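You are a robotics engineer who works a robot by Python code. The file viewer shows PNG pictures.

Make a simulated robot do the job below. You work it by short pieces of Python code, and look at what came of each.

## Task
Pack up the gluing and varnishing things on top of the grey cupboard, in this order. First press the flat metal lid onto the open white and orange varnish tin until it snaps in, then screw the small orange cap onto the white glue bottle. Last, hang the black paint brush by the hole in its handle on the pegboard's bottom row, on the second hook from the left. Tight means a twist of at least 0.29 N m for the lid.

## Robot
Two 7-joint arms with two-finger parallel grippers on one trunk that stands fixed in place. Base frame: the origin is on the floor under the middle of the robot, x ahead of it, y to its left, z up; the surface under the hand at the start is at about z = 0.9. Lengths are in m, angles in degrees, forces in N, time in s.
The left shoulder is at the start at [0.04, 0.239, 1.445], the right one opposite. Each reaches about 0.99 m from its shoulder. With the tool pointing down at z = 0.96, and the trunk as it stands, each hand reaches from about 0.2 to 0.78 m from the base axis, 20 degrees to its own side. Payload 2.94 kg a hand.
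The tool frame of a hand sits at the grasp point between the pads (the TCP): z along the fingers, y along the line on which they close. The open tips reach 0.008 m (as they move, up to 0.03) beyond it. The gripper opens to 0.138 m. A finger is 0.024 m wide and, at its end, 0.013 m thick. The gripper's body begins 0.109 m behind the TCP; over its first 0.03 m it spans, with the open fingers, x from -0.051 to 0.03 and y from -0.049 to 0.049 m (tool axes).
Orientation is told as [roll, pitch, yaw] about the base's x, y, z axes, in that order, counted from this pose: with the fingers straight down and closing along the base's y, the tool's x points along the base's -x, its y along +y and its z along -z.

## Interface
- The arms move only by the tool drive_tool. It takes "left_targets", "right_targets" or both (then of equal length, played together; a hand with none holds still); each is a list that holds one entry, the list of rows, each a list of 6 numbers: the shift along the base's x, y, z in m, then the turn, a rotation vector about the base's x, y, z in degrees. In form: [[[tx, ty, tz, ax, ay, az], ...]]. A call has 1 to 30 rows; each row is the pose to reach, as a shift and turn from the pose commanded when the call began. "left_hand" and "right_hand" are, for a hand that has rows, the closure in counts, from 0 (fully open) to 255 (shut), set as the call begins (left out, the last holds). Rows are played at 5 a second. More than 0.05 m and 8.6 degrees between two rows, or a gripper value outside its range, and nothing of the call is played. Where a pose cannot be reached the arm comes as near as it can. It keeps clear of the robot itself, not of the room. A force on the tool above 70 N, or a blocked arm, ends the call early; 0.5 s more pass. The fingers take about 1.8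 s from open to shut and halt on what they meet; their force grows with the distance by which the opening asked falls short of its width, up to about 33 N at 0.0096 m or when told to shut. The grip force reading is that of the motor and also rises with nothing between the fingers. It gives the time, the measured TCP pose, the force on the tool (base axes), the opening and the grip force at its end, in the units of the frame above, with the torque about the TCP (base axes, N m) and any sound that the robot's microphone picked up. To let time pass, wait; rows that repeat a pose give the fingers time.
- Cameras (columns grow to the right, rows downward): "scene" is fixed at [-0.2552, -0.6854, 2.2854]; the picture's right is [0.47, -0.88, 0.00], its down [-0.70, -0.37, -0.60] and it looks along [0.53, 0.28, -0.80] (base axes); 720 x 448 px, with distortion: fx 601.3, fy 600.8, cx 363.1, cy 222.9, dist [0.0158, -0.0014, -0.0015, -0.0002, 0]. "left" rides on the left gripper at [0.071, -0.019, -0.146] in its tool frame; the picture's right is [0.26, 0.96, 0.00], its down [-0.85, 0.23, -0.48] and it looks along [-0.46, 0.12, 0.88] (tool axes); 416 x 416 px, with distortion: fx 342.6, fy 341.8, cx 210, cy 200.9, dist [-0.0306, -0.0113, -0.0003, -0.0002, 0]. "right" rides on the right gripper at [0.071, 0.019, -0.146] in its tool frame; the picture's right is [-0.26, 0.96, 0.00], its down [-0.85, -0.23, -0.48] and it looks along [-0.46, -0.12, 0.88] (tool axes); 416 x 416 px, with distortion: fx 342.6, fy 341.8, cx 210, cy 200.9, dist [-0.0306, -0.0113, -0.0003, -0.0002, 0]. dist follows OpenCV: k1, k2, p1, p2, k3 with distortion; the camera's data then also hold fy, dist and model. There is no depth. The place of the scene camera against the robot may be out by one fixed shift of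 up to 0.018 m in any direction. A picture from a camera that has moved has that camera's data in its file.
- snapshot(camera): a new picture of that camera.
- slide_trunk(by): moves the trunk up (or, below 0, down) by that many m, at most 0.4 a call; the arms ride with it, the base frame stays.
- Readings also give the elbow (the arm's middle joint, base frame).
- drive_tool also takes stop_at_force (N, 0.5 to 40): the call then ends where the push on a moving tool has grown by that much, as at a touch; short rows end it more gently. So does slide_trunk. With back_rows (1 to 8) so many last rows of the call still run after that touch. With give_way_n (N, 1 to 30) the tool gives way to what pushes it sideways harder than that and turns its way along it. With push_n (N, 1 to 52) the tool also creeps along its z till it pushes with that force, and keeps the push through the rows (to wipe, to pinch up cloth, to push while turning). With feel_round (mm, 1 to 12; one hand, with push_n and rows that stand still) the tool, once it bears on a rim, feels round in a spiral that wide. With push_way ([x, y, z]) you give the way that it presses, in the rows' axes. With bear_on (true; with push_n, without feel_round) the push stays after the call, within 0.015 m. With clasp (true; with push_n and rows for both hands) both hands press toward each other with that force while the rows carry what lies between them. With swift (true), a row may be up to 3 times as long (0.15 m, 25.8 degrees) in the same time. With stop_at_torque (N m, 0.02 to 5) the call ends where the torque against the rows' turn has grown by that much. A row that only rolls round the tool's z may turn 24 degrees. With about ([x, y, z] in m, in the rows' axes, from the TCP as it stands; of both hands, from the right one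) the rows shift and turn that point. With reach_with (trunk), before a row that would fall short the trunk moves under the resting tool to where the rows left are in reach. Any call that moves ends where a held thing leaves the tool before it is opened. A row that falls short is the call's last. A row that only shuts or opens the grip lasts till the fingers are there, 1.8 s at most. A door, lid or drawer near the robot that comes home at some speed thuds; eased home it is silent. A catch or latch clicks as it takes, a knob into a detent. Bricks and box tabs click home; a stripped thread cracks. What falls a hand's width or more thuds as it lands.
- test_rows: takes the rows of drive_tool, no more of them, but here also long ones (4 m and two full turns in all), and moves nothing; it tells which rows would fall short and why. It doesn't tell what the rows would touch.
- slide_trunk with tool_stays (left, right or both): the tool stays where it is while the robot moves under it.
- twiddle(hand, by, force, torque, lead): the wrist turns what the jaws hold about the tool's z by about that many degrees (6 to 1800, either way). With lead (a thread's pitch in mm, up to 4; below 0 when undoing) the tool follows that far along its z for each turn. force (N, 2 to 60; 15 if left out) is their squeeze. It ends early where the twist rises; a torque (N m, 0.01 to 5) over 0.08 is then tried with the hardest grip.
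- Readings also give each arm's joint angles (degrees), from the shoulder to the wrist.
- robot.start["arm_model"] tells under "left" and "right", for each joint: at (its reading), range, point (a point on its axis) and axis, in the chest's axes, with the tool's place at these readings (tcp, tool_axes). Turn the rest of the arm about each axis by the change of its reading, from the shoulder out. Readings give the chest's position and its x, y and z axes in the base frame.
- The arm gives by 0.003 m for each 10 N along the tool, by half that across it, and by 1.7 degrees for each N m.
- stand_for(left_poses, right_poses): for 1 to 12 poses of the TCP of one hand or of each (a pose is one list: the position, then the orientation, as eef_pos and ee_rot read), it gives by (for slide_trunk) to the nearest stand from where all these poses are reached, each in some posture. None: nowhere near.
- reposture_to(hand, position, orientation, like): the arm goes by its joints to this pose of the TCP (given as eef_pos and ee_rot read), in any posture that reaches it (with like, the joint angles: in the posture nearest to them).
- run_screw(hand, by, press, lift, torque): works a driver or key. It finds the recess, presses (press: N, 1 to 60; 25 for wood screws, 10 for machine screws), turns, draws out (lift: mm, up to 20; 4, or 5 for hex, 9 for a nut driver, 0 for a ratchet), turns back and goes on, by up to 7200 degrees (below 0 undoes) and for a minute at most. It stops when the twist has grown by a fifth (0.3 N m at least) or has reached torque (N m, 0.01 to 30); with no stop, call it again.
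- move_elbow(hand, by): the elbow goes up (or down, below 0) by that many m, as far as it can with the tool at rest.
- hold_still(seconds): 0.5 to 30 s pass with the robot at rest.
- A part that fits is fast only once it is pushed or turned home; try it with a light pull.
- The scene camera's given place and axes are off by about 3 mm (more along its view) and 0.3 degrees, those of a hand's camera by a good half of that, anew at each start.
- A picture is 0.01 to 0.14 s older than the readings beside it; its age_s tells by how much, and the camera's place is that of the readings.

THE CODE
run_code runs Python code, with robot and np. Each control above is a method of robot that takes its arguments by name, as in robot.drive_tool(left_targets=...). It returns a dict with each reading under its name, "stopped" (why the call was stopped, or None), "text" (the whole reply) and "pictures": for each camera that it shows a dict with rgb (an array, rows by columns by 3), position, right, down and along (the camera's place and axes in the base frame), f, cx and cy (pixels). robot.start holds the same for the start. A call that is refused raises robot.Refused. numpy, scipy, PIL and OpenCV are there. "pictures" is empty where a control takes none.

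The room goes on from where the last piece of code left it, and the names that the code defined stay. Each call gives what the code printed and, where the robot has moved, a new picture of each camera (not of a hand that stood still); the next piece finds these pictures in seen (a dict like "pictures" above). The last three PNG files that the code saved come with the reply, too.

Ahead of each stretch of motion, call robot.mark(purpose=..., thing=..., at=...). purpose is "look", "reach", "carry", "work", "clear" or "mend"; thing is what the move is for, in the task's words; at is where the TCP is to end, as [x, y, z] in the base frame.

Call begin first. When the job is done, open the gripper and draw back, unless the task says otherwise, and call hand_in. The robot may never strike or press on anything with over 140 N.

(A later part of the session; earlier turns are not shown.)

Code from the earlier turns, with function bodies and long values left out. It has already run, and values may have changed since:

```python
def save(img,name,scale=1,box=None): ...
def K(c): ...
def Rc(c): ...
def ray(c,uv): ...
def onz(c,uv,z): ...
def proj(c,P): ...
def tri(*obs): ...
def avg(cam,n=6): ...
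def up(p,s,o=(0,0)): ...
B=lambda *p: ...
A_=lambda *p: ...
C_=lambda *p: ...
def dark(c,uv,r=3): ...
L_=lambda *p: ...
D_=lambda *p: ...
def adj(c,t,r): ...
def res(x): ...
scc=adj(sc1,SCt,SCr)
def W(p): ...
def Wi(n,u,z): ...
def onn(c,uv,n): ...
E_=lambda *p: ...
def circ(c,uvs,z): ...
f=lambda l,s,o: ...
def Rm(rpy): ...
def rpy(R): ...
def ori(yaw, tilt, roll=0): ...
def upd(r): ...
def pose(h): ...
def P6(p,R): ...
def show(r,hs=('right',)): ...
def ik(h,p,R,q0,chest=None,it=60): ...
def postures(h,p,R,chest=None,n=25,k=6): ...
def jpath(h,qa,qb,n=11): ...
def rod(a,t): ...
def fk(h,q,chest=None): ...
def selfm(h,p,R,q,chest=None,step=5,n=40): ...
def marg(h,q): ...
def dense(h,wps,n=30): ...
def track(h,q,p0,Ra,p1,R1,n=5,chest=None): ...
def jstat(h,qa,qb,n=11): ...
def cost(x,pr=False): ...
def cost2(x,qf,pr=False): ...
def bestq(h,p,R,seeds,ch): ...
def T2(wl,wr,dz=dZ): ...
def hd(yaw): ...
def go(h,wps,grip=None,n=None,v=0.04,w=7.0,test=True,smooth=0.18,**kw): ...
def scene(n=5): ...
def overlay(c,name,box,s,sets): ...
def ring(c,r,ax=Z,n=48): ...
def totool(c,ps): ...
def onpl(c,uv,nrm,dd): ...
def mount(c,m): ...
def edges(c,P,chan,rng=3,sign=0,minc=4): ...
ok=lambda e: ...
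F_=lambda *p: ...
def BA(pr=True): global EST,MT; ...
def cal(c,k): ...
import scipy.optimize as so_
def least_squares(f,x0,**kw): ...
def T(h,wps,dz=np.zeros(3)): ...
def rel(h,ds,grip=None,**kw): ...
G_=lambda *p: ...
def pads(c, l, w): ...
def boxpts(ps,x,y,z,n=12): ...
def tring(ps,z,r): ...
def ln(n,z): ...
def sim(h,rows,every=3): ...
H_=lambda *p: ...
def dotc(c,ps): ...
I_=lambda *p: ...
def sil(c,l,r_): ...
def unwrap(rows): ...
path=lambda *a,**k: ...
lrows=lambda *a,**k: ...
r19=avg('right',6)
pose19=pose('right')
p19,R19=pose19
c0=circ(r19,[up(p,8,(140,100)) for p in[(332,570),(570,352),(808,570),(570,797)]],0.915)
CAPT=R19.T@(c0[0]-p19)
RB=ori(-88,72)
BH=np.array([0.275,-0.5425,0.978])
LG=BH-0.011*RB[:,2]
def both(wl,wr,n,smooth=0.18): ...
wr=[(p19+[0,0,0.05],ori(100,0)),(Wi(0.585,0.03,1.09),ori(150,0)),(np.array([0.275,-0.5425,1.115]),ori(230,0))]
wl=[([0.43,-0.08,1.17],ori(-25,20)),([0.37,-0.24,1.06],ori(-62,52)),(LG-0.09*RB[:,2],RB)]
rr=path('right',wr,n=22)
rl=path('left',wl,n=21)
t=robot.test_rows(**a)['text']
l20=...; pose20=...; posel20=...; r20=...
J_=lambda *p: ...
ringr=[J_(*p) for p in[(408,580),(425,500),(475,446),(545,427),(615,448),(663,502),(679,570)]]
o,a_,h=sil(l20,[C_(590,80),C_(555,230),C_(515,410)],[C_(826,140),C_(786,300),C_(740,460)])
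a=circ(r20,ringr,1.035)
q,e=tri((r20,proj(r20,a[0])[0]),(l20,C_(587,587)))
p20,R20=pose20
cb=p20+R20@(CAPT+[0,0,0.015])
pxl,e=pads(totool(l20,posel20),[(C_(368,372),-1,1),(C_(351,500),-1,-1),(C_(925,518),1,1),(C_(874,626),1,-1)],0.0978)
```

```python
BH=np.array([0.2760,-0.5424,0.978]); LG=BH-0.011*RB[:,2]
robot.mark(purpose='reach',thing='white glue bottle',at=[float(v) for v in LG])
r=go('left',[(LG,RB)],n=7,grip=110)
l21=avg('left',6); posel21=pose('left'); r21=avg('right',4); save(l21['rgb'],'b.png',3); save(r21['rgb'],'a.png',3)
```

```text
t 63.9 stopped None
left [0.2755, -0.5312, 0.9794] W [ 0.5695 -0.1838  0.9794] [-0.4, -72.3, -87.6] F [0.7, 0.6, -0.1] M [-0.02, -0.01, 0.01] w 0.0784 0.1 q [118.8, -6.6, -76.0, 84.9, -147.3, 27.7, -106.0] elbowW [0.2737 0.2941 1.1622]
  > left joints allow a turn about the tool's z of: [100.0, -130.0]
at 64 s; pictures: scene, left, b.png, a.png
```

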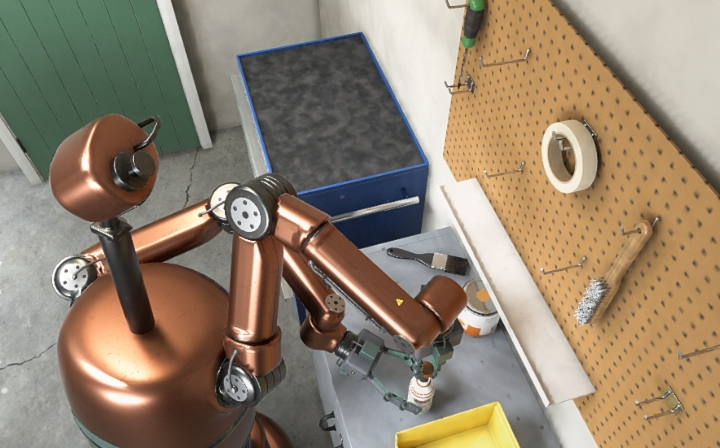

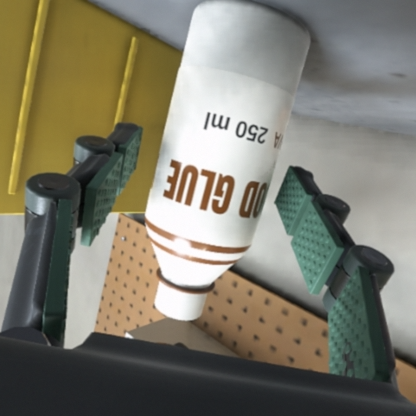

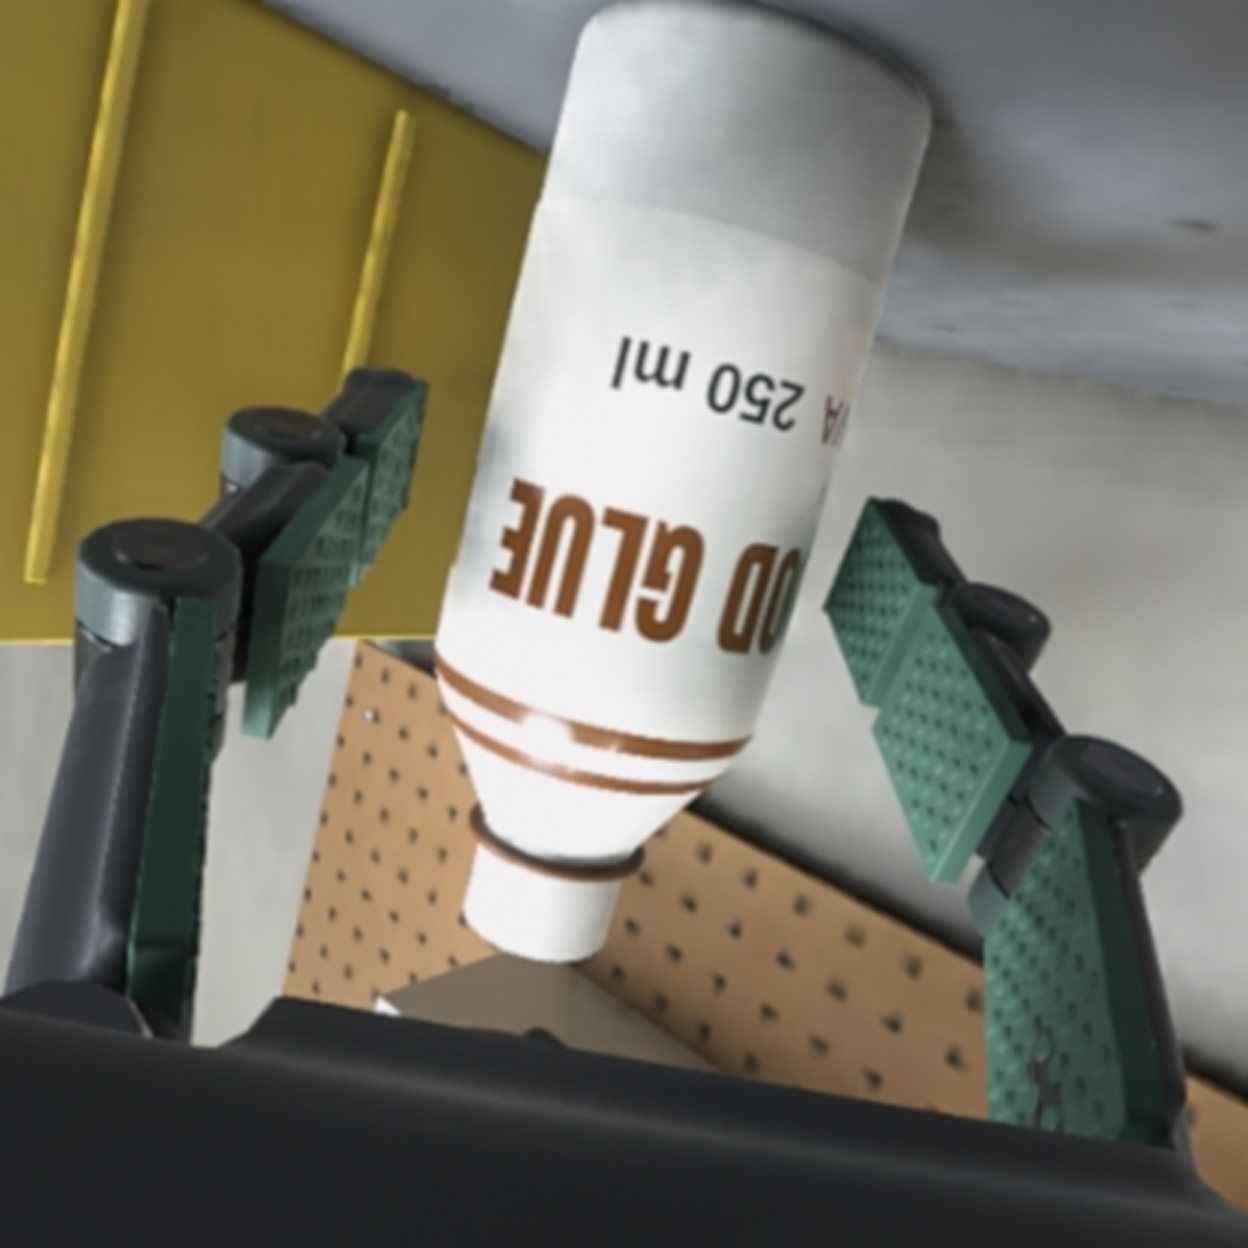

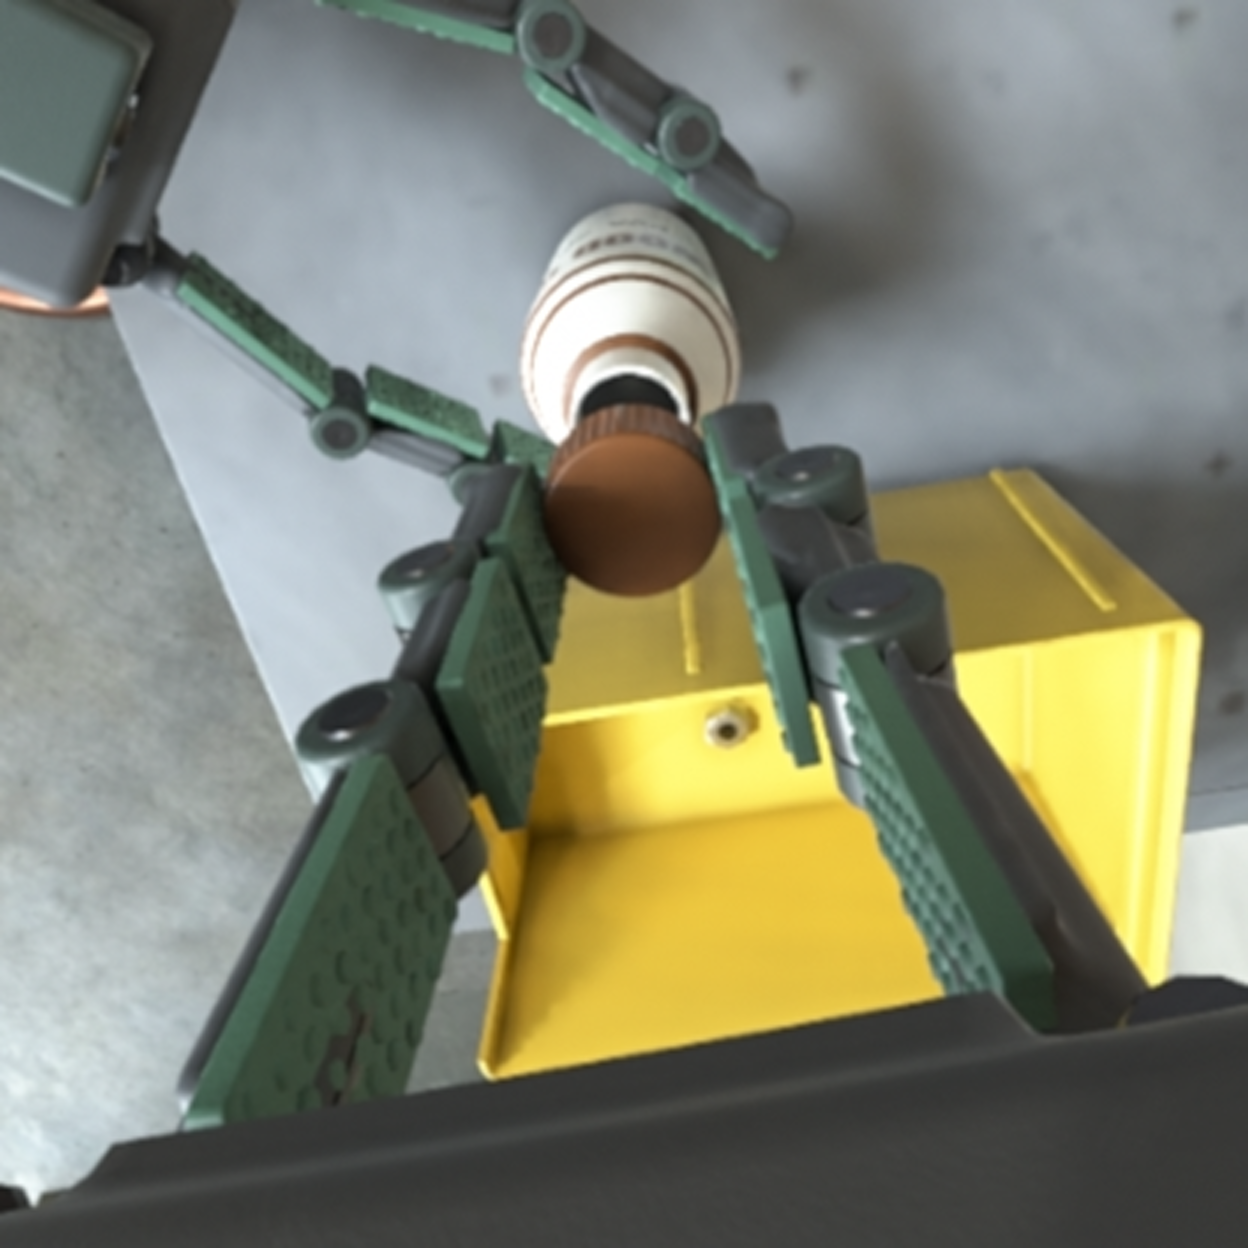

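```python
tl=totool(l21,posel21)
pxl,e=pads(tl,[(C_(428,384),-1,1),(C_(410,503),-1,-1),(C_(871,497),1,1),(C_(822,606),1,-1)],0.0784); print(pxl,e)
Ls=[onpl(tl,C_(*p),[0,0,1],0.011) for p in[(556,140),(492,400),(445,610)]]; Rs=[onpl(tl,C_(*p),[0,0,1],0.011) for p in[(905,215),(828,490),(765,700)]]
mid=[(a+b)/2 for a,b in zip(Ls,Rs)]; print(mid)
off=mid[1][1]-pxl[1]; print('off',off)
if abs(off)<0.003:
    r=rel('left',[posel21[1][:,1]*off]*3,grip=163)
    robot.mark(purpose='carry',thing='small orange cap',at=[0.275,-0.543,1.08])
    r=rel('right',[[0,-0.0003,-.008],[0,-0.0007,-.020],[0,-0.001,-.027]])
    l22=avg('left',6); posel22=pose('left'); r22=avg('right',6); pose22=pose('right'); save(l22['rgb'],'b.png',10,(125,240,245,355)); save(r22['rgb'],'a.png',8,(140,70,290,220)); s22=avg('scene',4); save(s22['rgb'],'c.png',14,(390,350,460,430))
```

```text
[0.0035 0.0004 0.024 ] [ 0.9 -0.7 -0.7  0.8 -0.7 -0.3  0.4  0.3]
[array([ 0.0599, -0.0013,  0.011 ]), array([0.0188, 0.0003, 0.011 ]), array([-0.0214,  0.0018,  0.011 ])]
off -7.515895816326122e-05
t 65.9 stopped None
left [0.2758, -0.531, 0.9797] W [ 0.5695 -0.1834  0.9797] [-0.5, -72.2, -87.5] F [0.0, 0.3, -0.1] M [0.03, -0.02, 0.0] w 0.0549 15.1 q [118.9, -6.5, -76.0, 85.1, -147.1, 27.8, -106.0] elbowW [0.2712 0.297  1.1656]
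  > left joints allow a turn about the tool's z of: [100.0, -130.0]
t 67.4 stopped None
right [0.2766, -0.5432, 1.0879] W [ 0.5787 -0.1915  1.0879] [-0.3, 0.1, -130.0] F [1.0, 0.0, -0.1] M [0.0, 0.01, -0.04] w 0.0312 32.7 q [161.3, 23.5, 95.1, 124.8, 30.4, 68.7, -152.5] elbowW [0.334  0.0427 1.4462]
  > right joints allow a turn about the tool's z of: [110.0, -20.0]
at 67 s; pictures: scene, right, left, b.png, a.png, c.png
```

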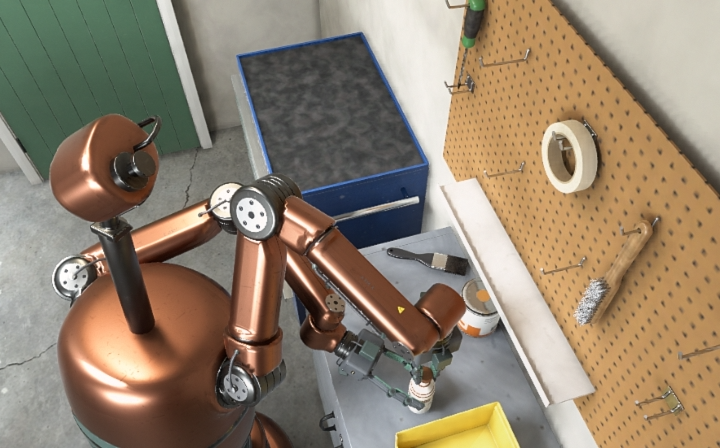

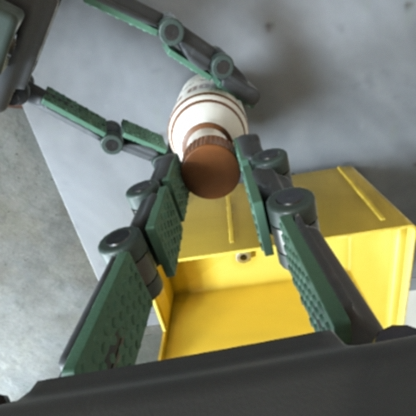

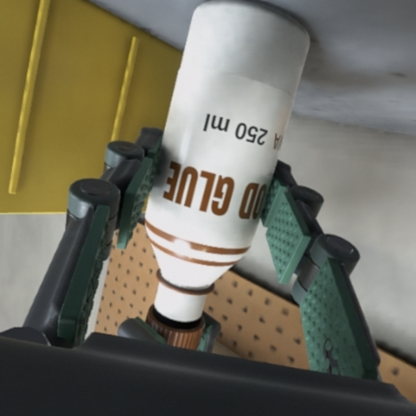

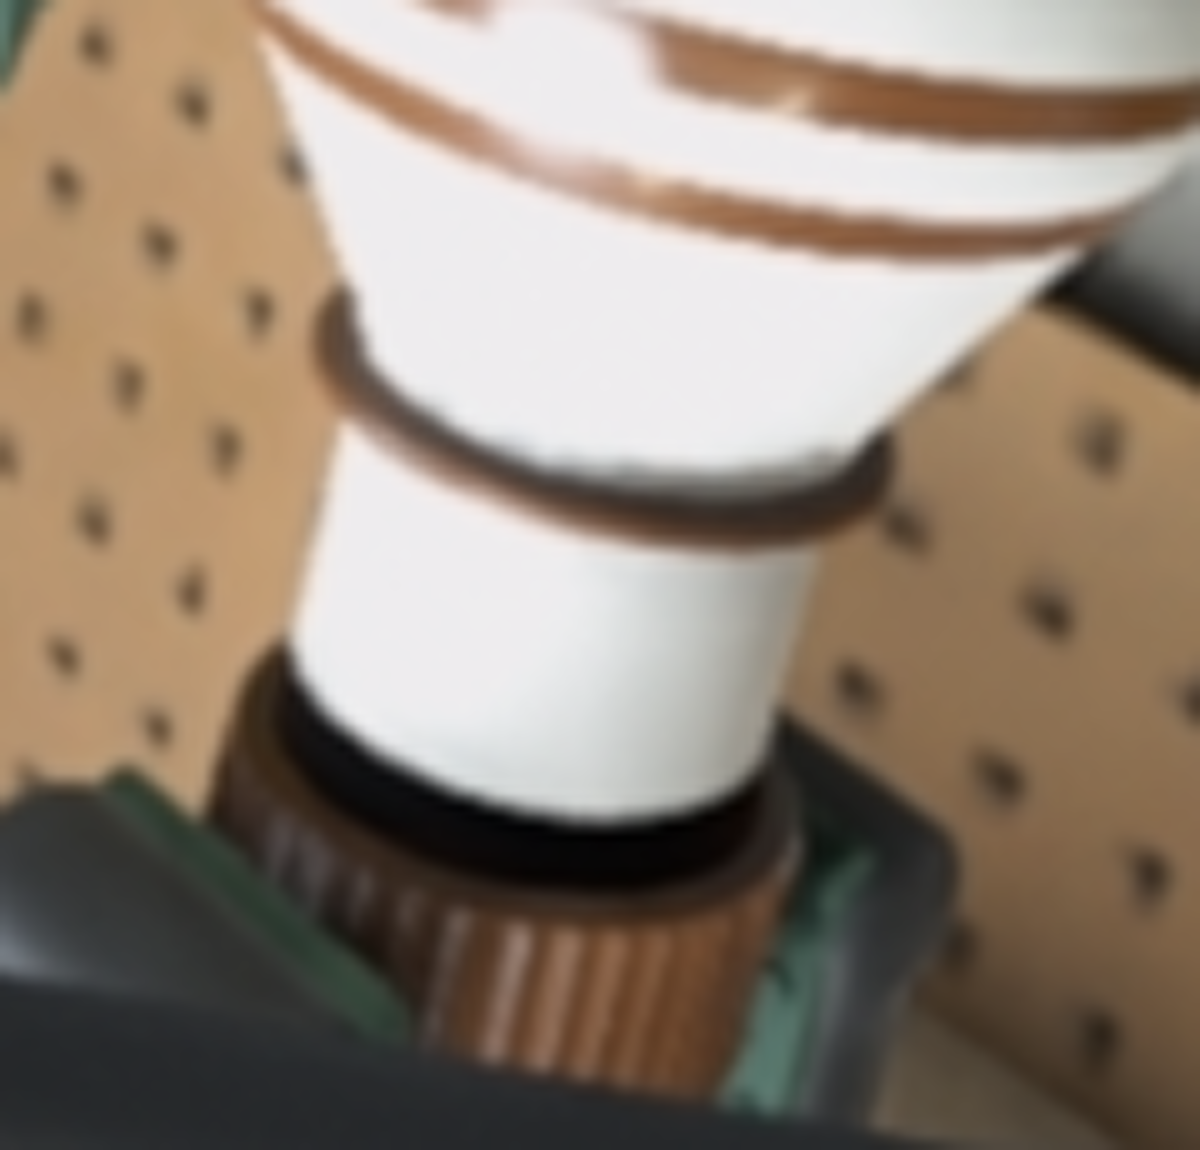

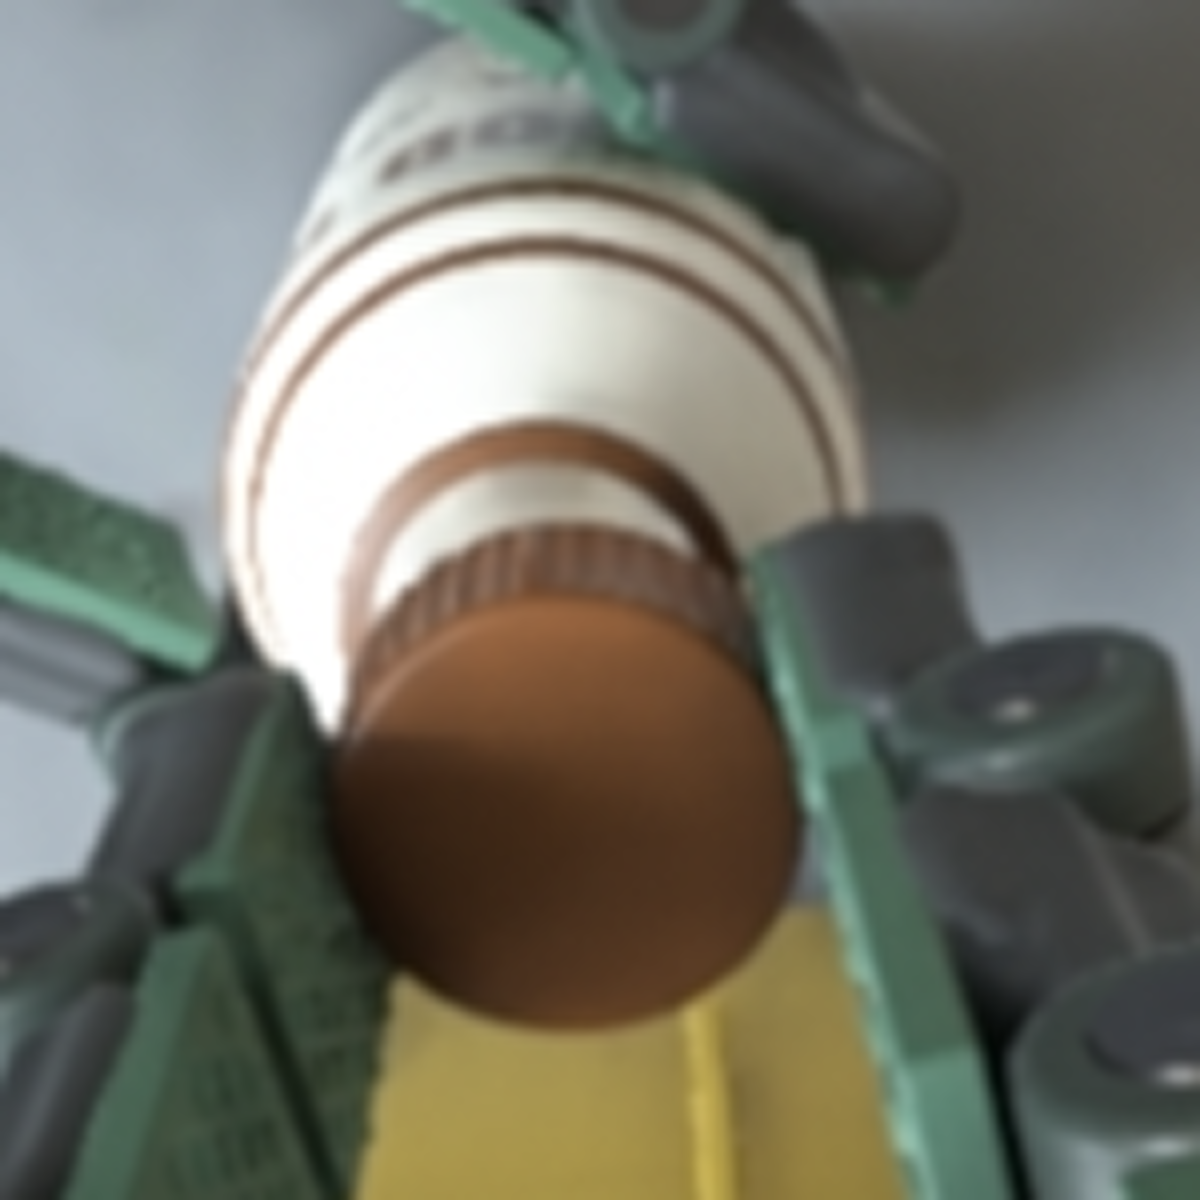

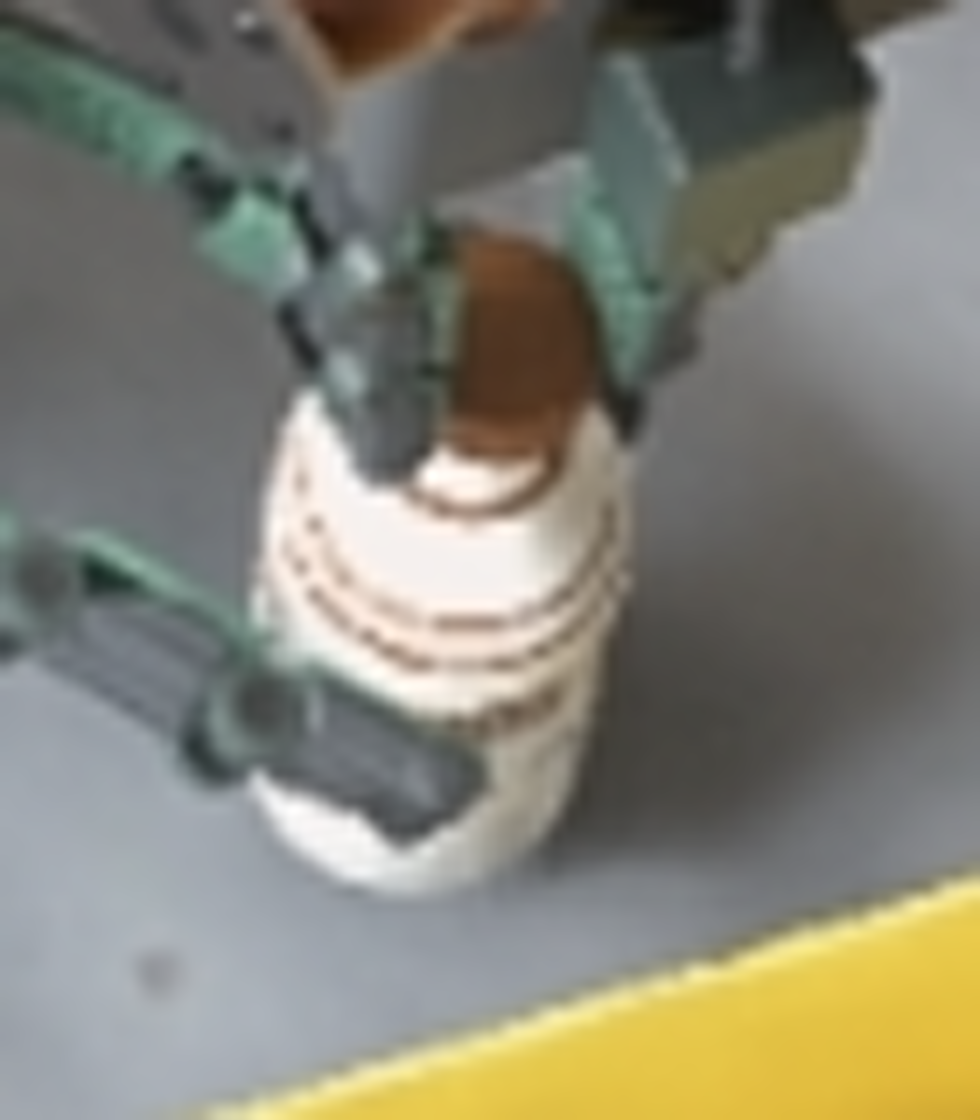

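```python
K_=lambda *p: up(p,8,(140,70)); M_=lambda *p: up(p,10,(125,240))
def cfix(c,uvs,z,r):
    P=np.array([onz(c,uv,z)[:2] for uv in uvs]); o=so_.least_squares(lambda x:np.linalg.norm(P-x,axis=1)-r,[0.276,-0.5424]); return np.r_[o.x,z],o.fun.std().round(4)
rr_=circ(r22,[K_(*p) for p in[(338,620),(355,535),(420,460),(530,420),(630,440),(700,495),(740,570)]],1.029)
p22,R22=pose22; cb=p22+R22@(CAPT+[0,0,0.015]); print(rr_,cb)
cbm=circ(r22,[K_(*p) for p in[(332,810),(570,592),(808,810),(570,1033)]],cb[2]+.015); print(cbm)
lr=M_(604,412); lcap=M_(516,778)
print(circ(l22,[M_(*p) for p in[(312,345),(340,412),(440,480),(580,532),(740,552),(850,535),(896,470)]],1.029),circ(l22,[M_(*p) for p in[(235,715),(270,800),(380,875),(520,918),(660,920),(760,890),(798,825),(270,652)]],1.052))
qr,e1=tri((r22,proj(r22,rr_[0])[0]),(l22,lr)); qc,e2=tri((r22,proj(r22,cb)[0]),(l22,lcap)); print(qr,e1,qc,e2,'cap-ring',qc-qr)
print('left lateral',onpl(l22,lcap,[0,1,0],-0.5424)-onpl(l22,lr,[0,1,0],-0.5424),onpl(l22,M_(533,700),[0,1,0],-0.5424)-onpl(l22,lr,[0,1,0],-0.5424))
print('right',cb-rr_[0])
```

```text
(array([ 0.277 , -0.5406,  1.029 ]), np.float64(0.0159), np.float64(0.0001)) [ 0.2781 -0.5423  1.0535]
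(array([ 0.2785, -0.5423,  1.0685]), np.float64(0.0156), np.float64(0.0001))
(array([ 0.275 , -0.5375,  1.029 ]), np.float64(0.0156), np.float64(0.0001)) (array([ 0.2759, -0.5416,  1.052 ]), np.float64(0.0156), np.float64(0.0002))
[ 0.2764 -0.5404  1.0305] [0.001, 0.001] [ 0.2771 -0.5424  1.0534] [0.001, 0.001] cap-ring [ 0.0007 -0.002   0.0229]
left lateral [0.0004 0.     0.022 ] [0.0003 0.     0.0173]
right [ 0.0011 -0.0017  0.0245]
at 67 s; pictures: none, as the robot has not moved
```

```python
sh=np.array([-0.0005,0.0017,0])
ds=[sh+[0,0,-.002],sh+[0,0,-.004]]+[sh+[0,0,-.004-.001*i] for i in range(1,18)]
r=rel('right',ds,stop_at_force=4); show(r,('left',))
l23=avg('left',6); r23=avg('right',6); pose23=pose('right'); save(l23['rgb'],'b.png',10,(125,240,245,355)); save(r23['rgb'],'a.png',8,(140,70,290,220))
```

```text
t 71.4 stopped stopped in row 18 (right hand): the force on the tool changed by as much as was asked; the commanded pose now lies on the row's line, as far along as the tool got
right [0.2755, -0.5419, 1.0728] W [ 0.577  -0.1914  1.0728] [-0.3, 0.1, -130.0] F [0.6, -0.6, 0.1] M [0.03, -0.04, -0.01] w 0.0312 32.6 q [161.2, 24.0, 96.2, 126.8, 31.4, 66.1, -153.2] elbowW [0.3341 0.0438 1.4459]
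  > right joints allow a turn about the tool's z of: [120.0, -20.0]
  > stopped in row 18 (right hand): the force on the tool changed by as much as was asked; the commanded pose now lies on the row's line, as far along as the tool got
t 71.4 stopped stopped in row 18 (right hand): the force on the tool changed by as much as was asked; the commanded pose now lies on the row's line, as far along as the tool got
left [0.2756, -0.5308, 0.9793] W [ 0.5693 -0.1834  0.9793] [-0.6, -72.3, -87.4] F [-0.5, -0.4, -0.3] M [0.0, 0.01, 0.01] w 0.0549 15.0 q [118.7, -6.5, -75.9, 85.2, -147.3, 27.9, -105.9] elbowW [0.2703 0.2978 1.162 ]
  > right joints allow a turn about the tool's z of: [120.0, -20.0]
  > stopped in row 18 (right hand): the force on the tool changed by as much as was asked; the commanded pose now lies on the row's line, as far along as the tool got
at 71 s; pictures: scene, right, b.png, a.png
```

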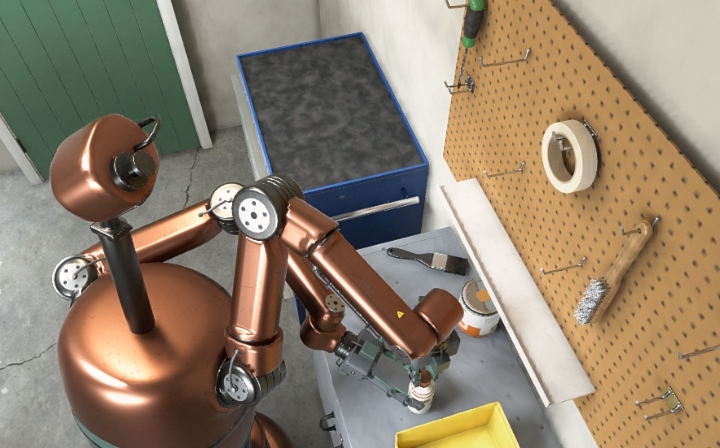

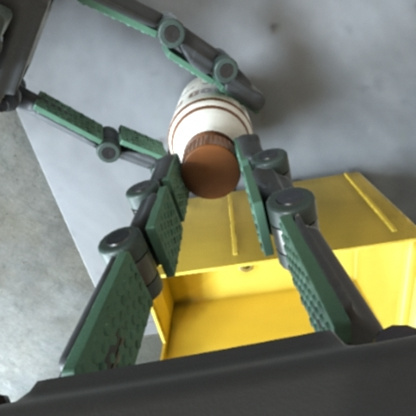

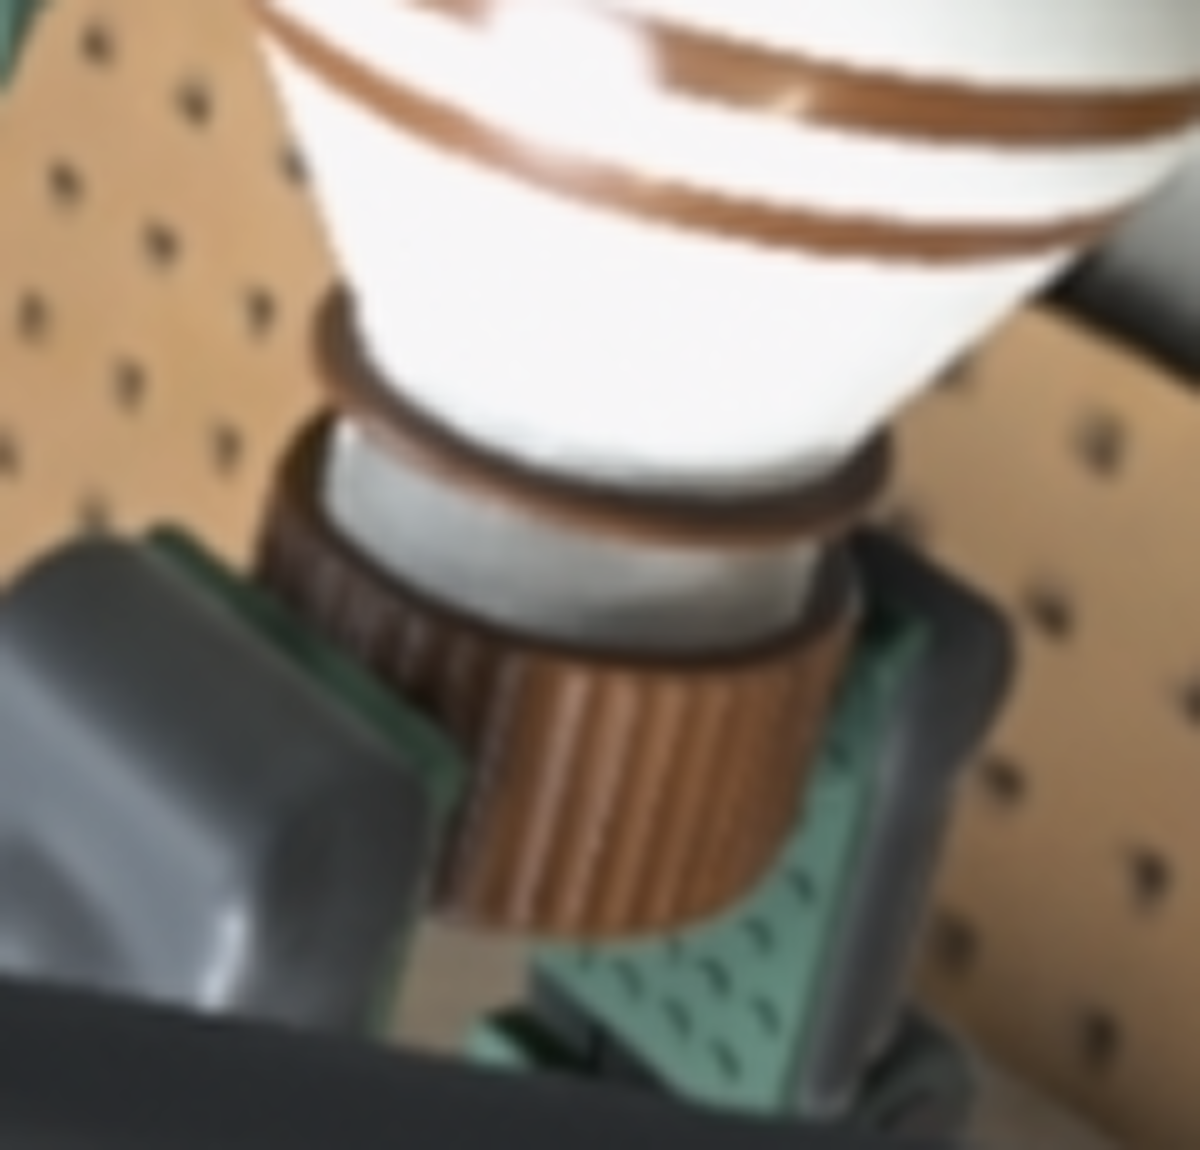

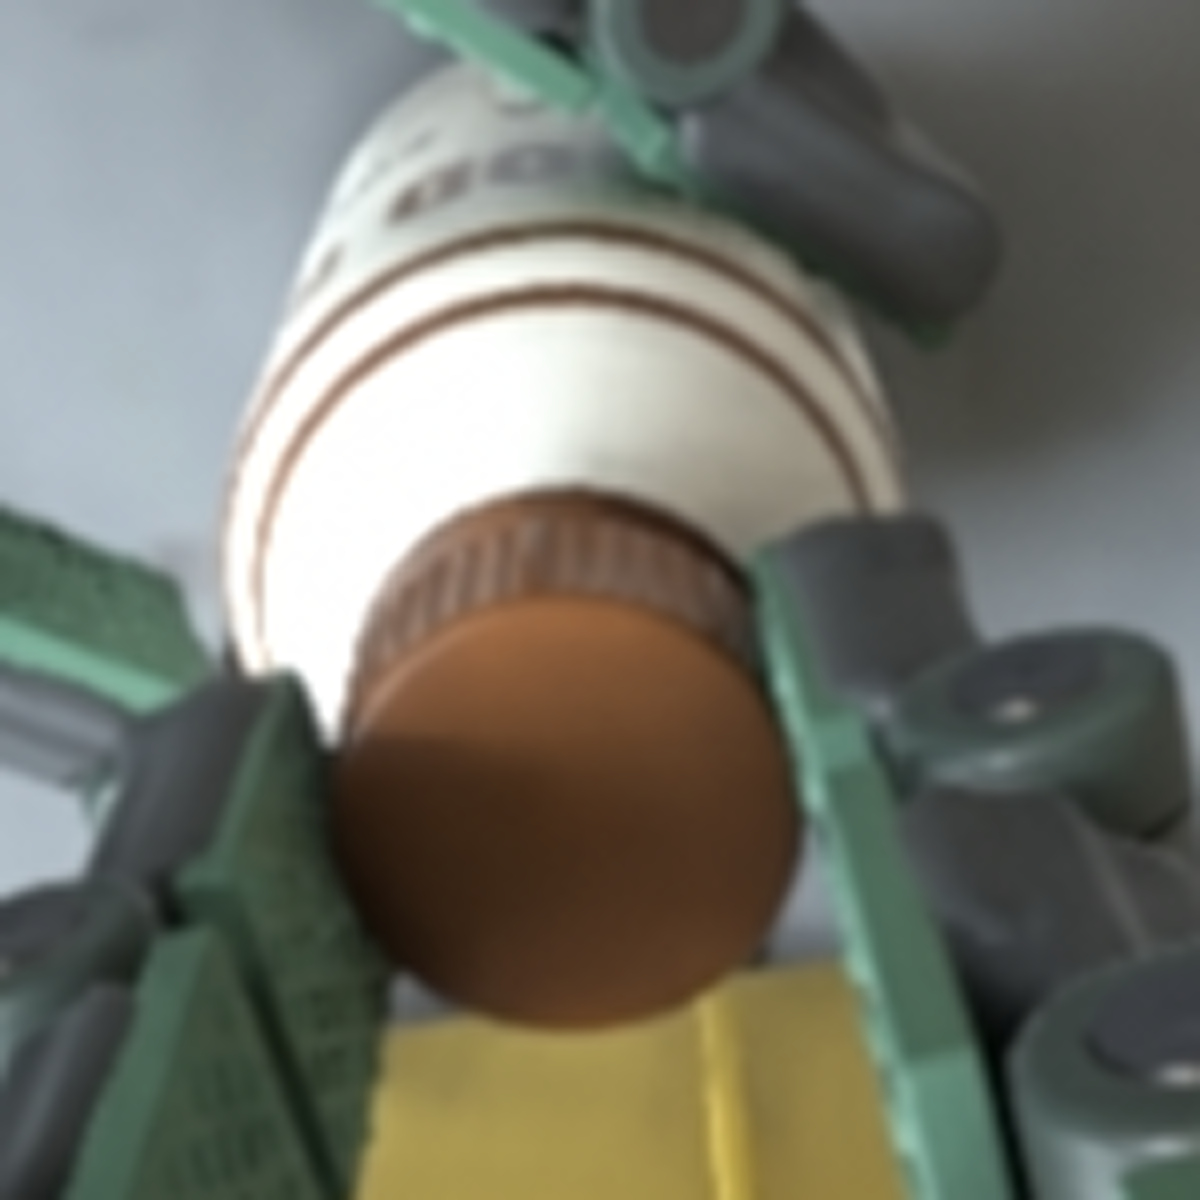

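```python
robot.mark(purpose='work',thing='small orange cap on the glue bottle',at=[0.2755,-0.542,1.068])
rows=[[0,0,0,0,0,-a] for a in np.cumsum([5,8]+[10.5]*27+[8.5])]
t=robot.test_rows(right_targets=[[[float(v) for v in rw] for rw in rows]])['text']; print(t)
if 'every row' in t:
    r=rel('right',rows,push_n=5,stop_at_torque=0.16); show(r,('left',))
    l24=avg('left',4); save(l24['rgb'],'b.png',10,(125,240,245,355))
```

```text
every row is in reach
t 76.0 stopped stopped in row 21 (left hand): the arm was blocked (arm near the other arm); the commanded pose is now the measured one
right [0.2743, -0.5421, 1.0702] W [ 0.5763 -0.1924  1.0702] [0.2, -0.3, 43.7] F [-0.3, -0.1, 1.2] M [0.0, -0.01, 0.03] w 0.0312 33.4 q [127.0, 20.6, 78.0, 130.0, 50.9, 92.8, 6.1] elbowW [0.4619 0.1437 1.2938]
  > right joints allow a turn about the tool's z of: [0.0, -210.0]
  > stops so far: 1
  > stopped in row 21 (left hand): the arm was blocked (arm near the other arm); the commanded pose is now the measured one
t 76.0 stopped stopped in row 21 (left hand): the arm was blocked (arm near the other arm); the commanded pose is now the measured one
left [0.2746, -0.5305, 0.9784] W [ 0.5683 -0.1839  0.9784] [-0.5, -72.4, -87.6] F [-0.3, 0.4, -0.4] M [-0.05, 0.03, 0.04] w 0.0549 15.9 q [118.3, -6.7, -75.9, 85.2, -147.8, 28.0, -105.8] elbowW [0.2729 0.2949 1.1576]
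  > right joints allow a turn about the tool's z of: [0.0, -210.0]
  > stops so far: 1
  > stopped in row 21 (left hand): the arm was blocked (arm near the other arm); the commanded pose is now the measured one
at 76 s; pictures: scene, right, b.png
```

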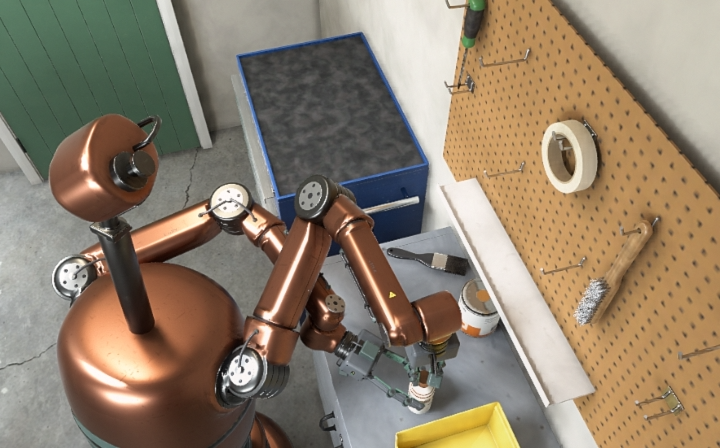

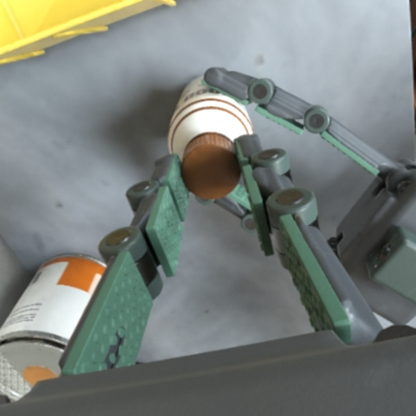

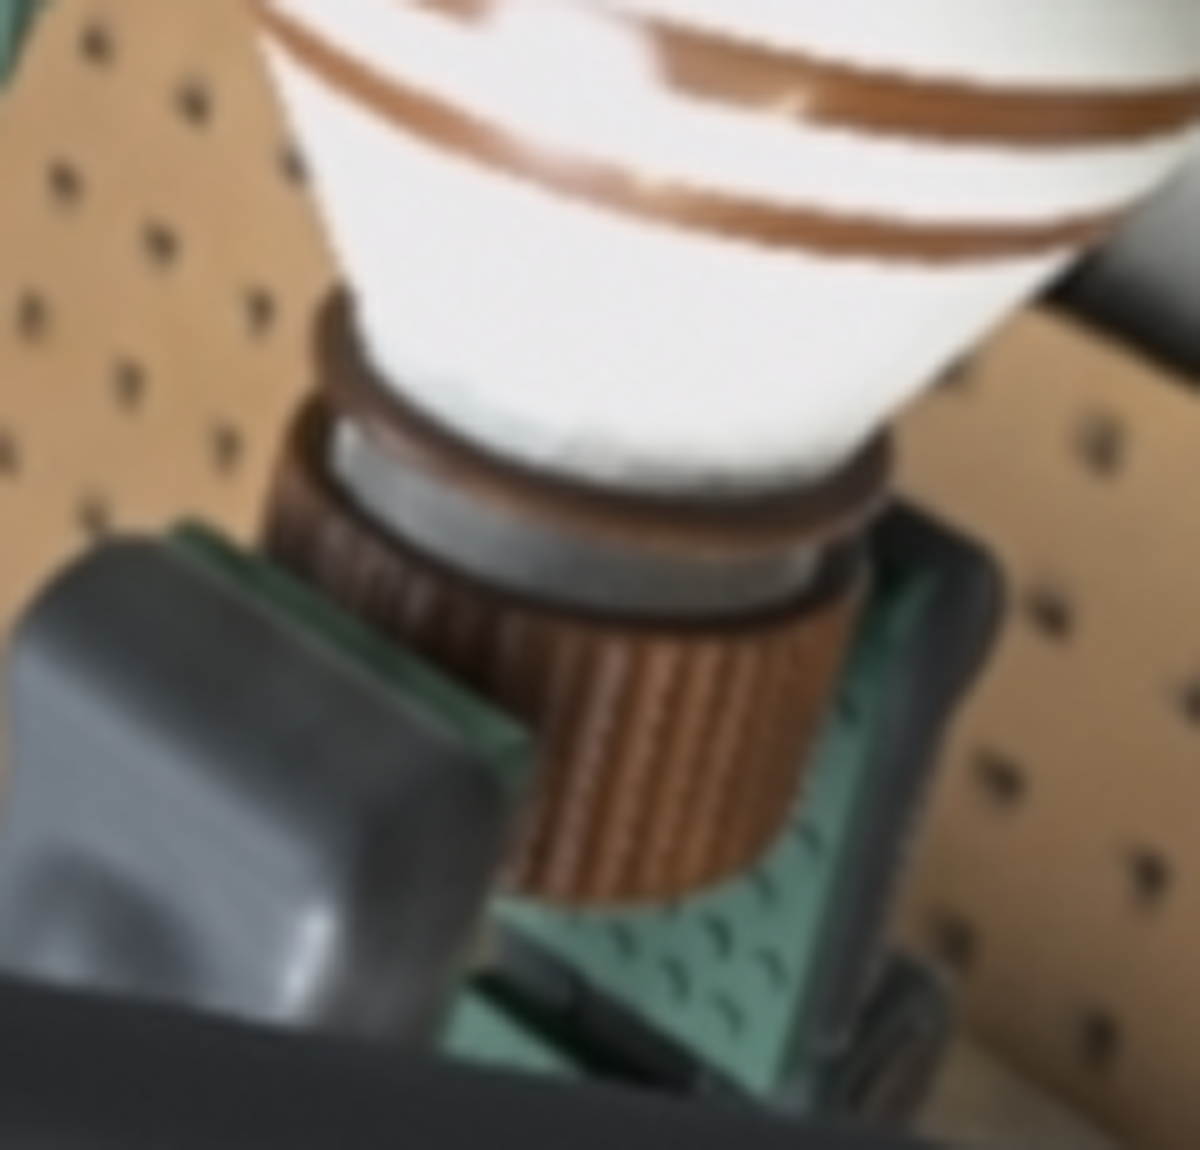

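```python
r=upd(robot.move_elbow(hand='right',by=0.16)); show(r,('right','left'))
```

```text
t 77.8 stopped None
right [0.2742, -0.5421, 1.0702] W [ 0.5762 -0.1925  1.0702] [0.1, -0.3, 43.9] F [0.3, 0.9, 1.8] M [0.0, 0.02, 0.02] w 0.0312 32.7 q [162.8, 24.7, 97.3, 126.9, 30.1, 64.6, 34.5] elbowW [0.3322 0.0345 1.4496]
left [0.2744, -0.5304, 0.9784] W [ 0.5681 -0.184   0.9784] [-0.7, -72.5, -87.3] F [-0.3, 1.0, -0.5] M [-0.07, 0.03, -0.01] w 0.0549 15.5 q [118.4, -6.6, -75.9, 85.2, -147.6, 27.9, -105.9] elbowW [0.2729 0.2949 1.1576]
  > stops so far: 1
at 78 s; pictures: scene
```

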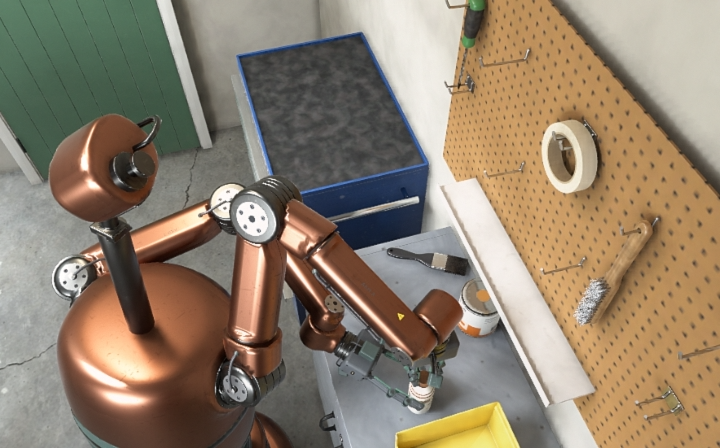

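```python
rows=[[0,0,0,0,0,-a] for a in np.cumsum([5]+[9]*15)]
t=robot.test_rows(right_targets=[[[float(v) for v in rw] for rw in rows]])['text']; print(t)
if 'every row' in t:
    r=rel('right',rows,push_n=5,stop_at_torque=0.16); show(r,('left',))
    l25=avg('left',4); save(l25['rgb'],'b.png',6,(105,140,285,355))
```

```text
every row is in reach
t 80.2 stopped stopped in row 10 (right hand): the torque grew by the amount asked; the commanded pose is now the measured one
right [0.2752, -0.5418, 1.0688] W [ 0.5767 -0.1915  1.0688] [0.4, -0.2, -22.1] F [0.6, -0.5, -0.9] M [0.05, -0.07, -0.28] w 0.0312 32.4 q [141.2, 20.5, 85.8, 129.5, 45.3, 80.3, 81.1] elbowW [0.4083 0.12   1.3639]
  > right joints allow a turn about the tool's z of: [50.0, -280.0]
  > stops so far: 1
  > stopped in row 10 (right hand): the torque grew by the amount asked; the commanded pose is now the measured one
t 80.2 stopped stopped in row 10 (right hand): the torque grew by the amount asked; the commanded pose is now the measured one
left [0.2736, -0.5308, 0.9794] W [ 0.5678 -0.1848  0.9794] [0.0, -72.2, -87.7] F [-0.6, -0.3, 0.9] M [0.05, -0.04, 0.33] w 0.0549 15.3 q [118.6, -6.7, -75.8, 85.3, -147.6, 28.5, -105.9] elbowW [0.2706 0.2958 1.1596]
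  > right joints allow a turn about the tool's z of: [50.0, -280.0]
  > stops so far: 1
  > stopped in row 10 (right hand): the torque grew by the amount asked; the commanded pose is now the measured one
at 80 s; pictures: scene, right, b.png
```

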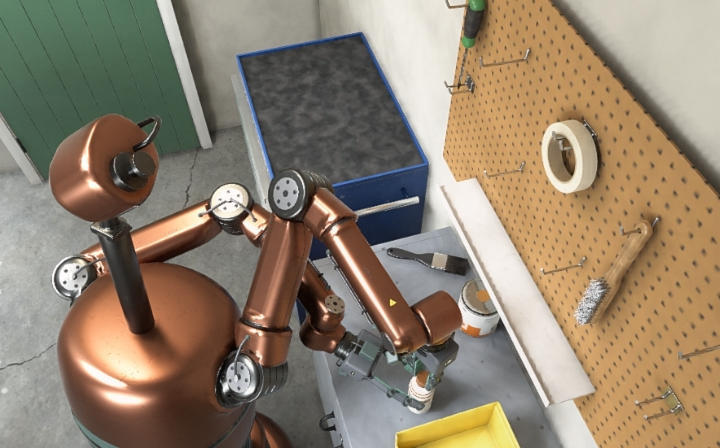

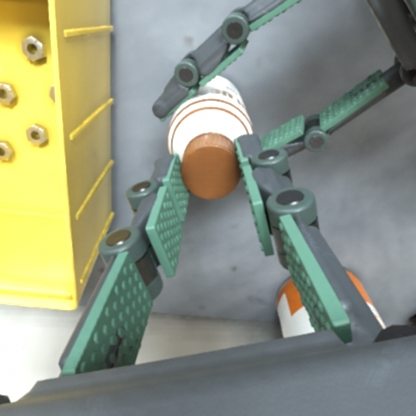

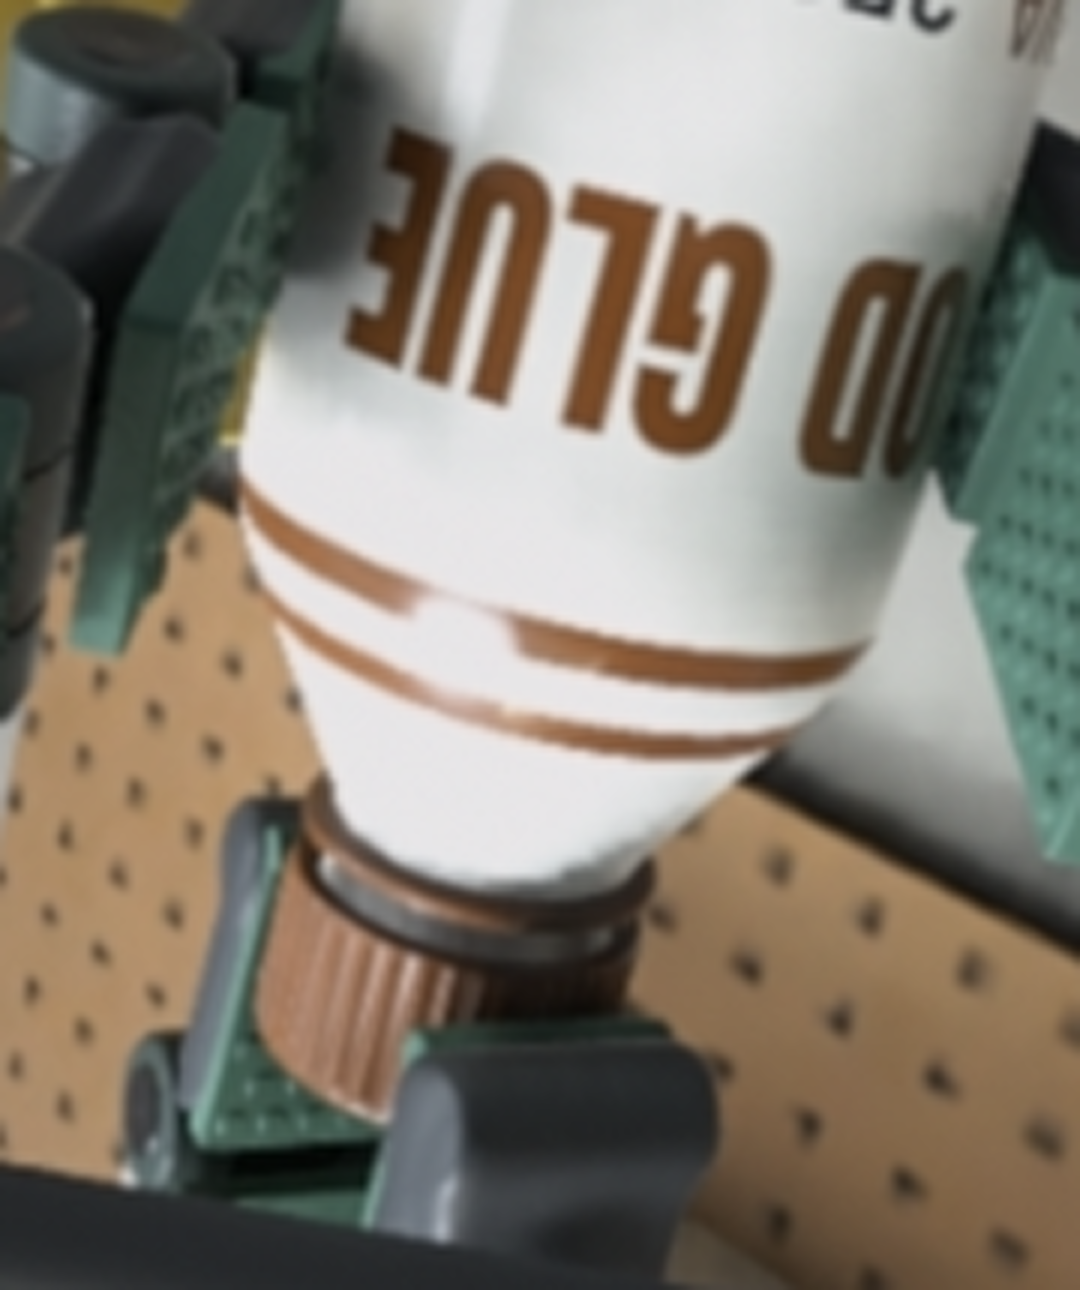

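```python
r=rel('right',[[0,0,0,0,0,-a] for a in(1,2,3,4,4,4)],stop_at_torque=0.8); show(r,('left',))
```

```text
t 81.5 stopped None
right [0.2756, -0.5422, 1.0684] W [ 0.5773 -0.1915  1.0684] [0.4, -0.1, -24.2] F [-0.2, -0.1, 1.0] M [0.04, 0.01, 0.32] w 0.0312 32.5 q [141.4, 20.5, 85.9, 129.4, 45.1, 80.0, 83.5] elbowW [0.4098 0.1171 1.3655]
  > right joints allow a turn about the tool's z of: [50.0, -280.0]
  > stops so far: 1
t 81.5 stopped None
left [0.274, -0.5313, 0.979] W [ 0.5685 -0.1849  0.979 ] [-0.4, -72.2, -88.7] F [1.4, -0.6, -0.3] M [-0.03, 0.04, -0.3] w 0.0549 15.1 q [119.0, -6.5, -76.4, 84.7, -146.9, 26.4, -106.3] elbowW [0.2751 0.2969 1.1642]
  > right joints allow a turn about the tool's z of: [50.0, -280.0]
  > stops so far: 1
at 82 s; pictures: scene
```

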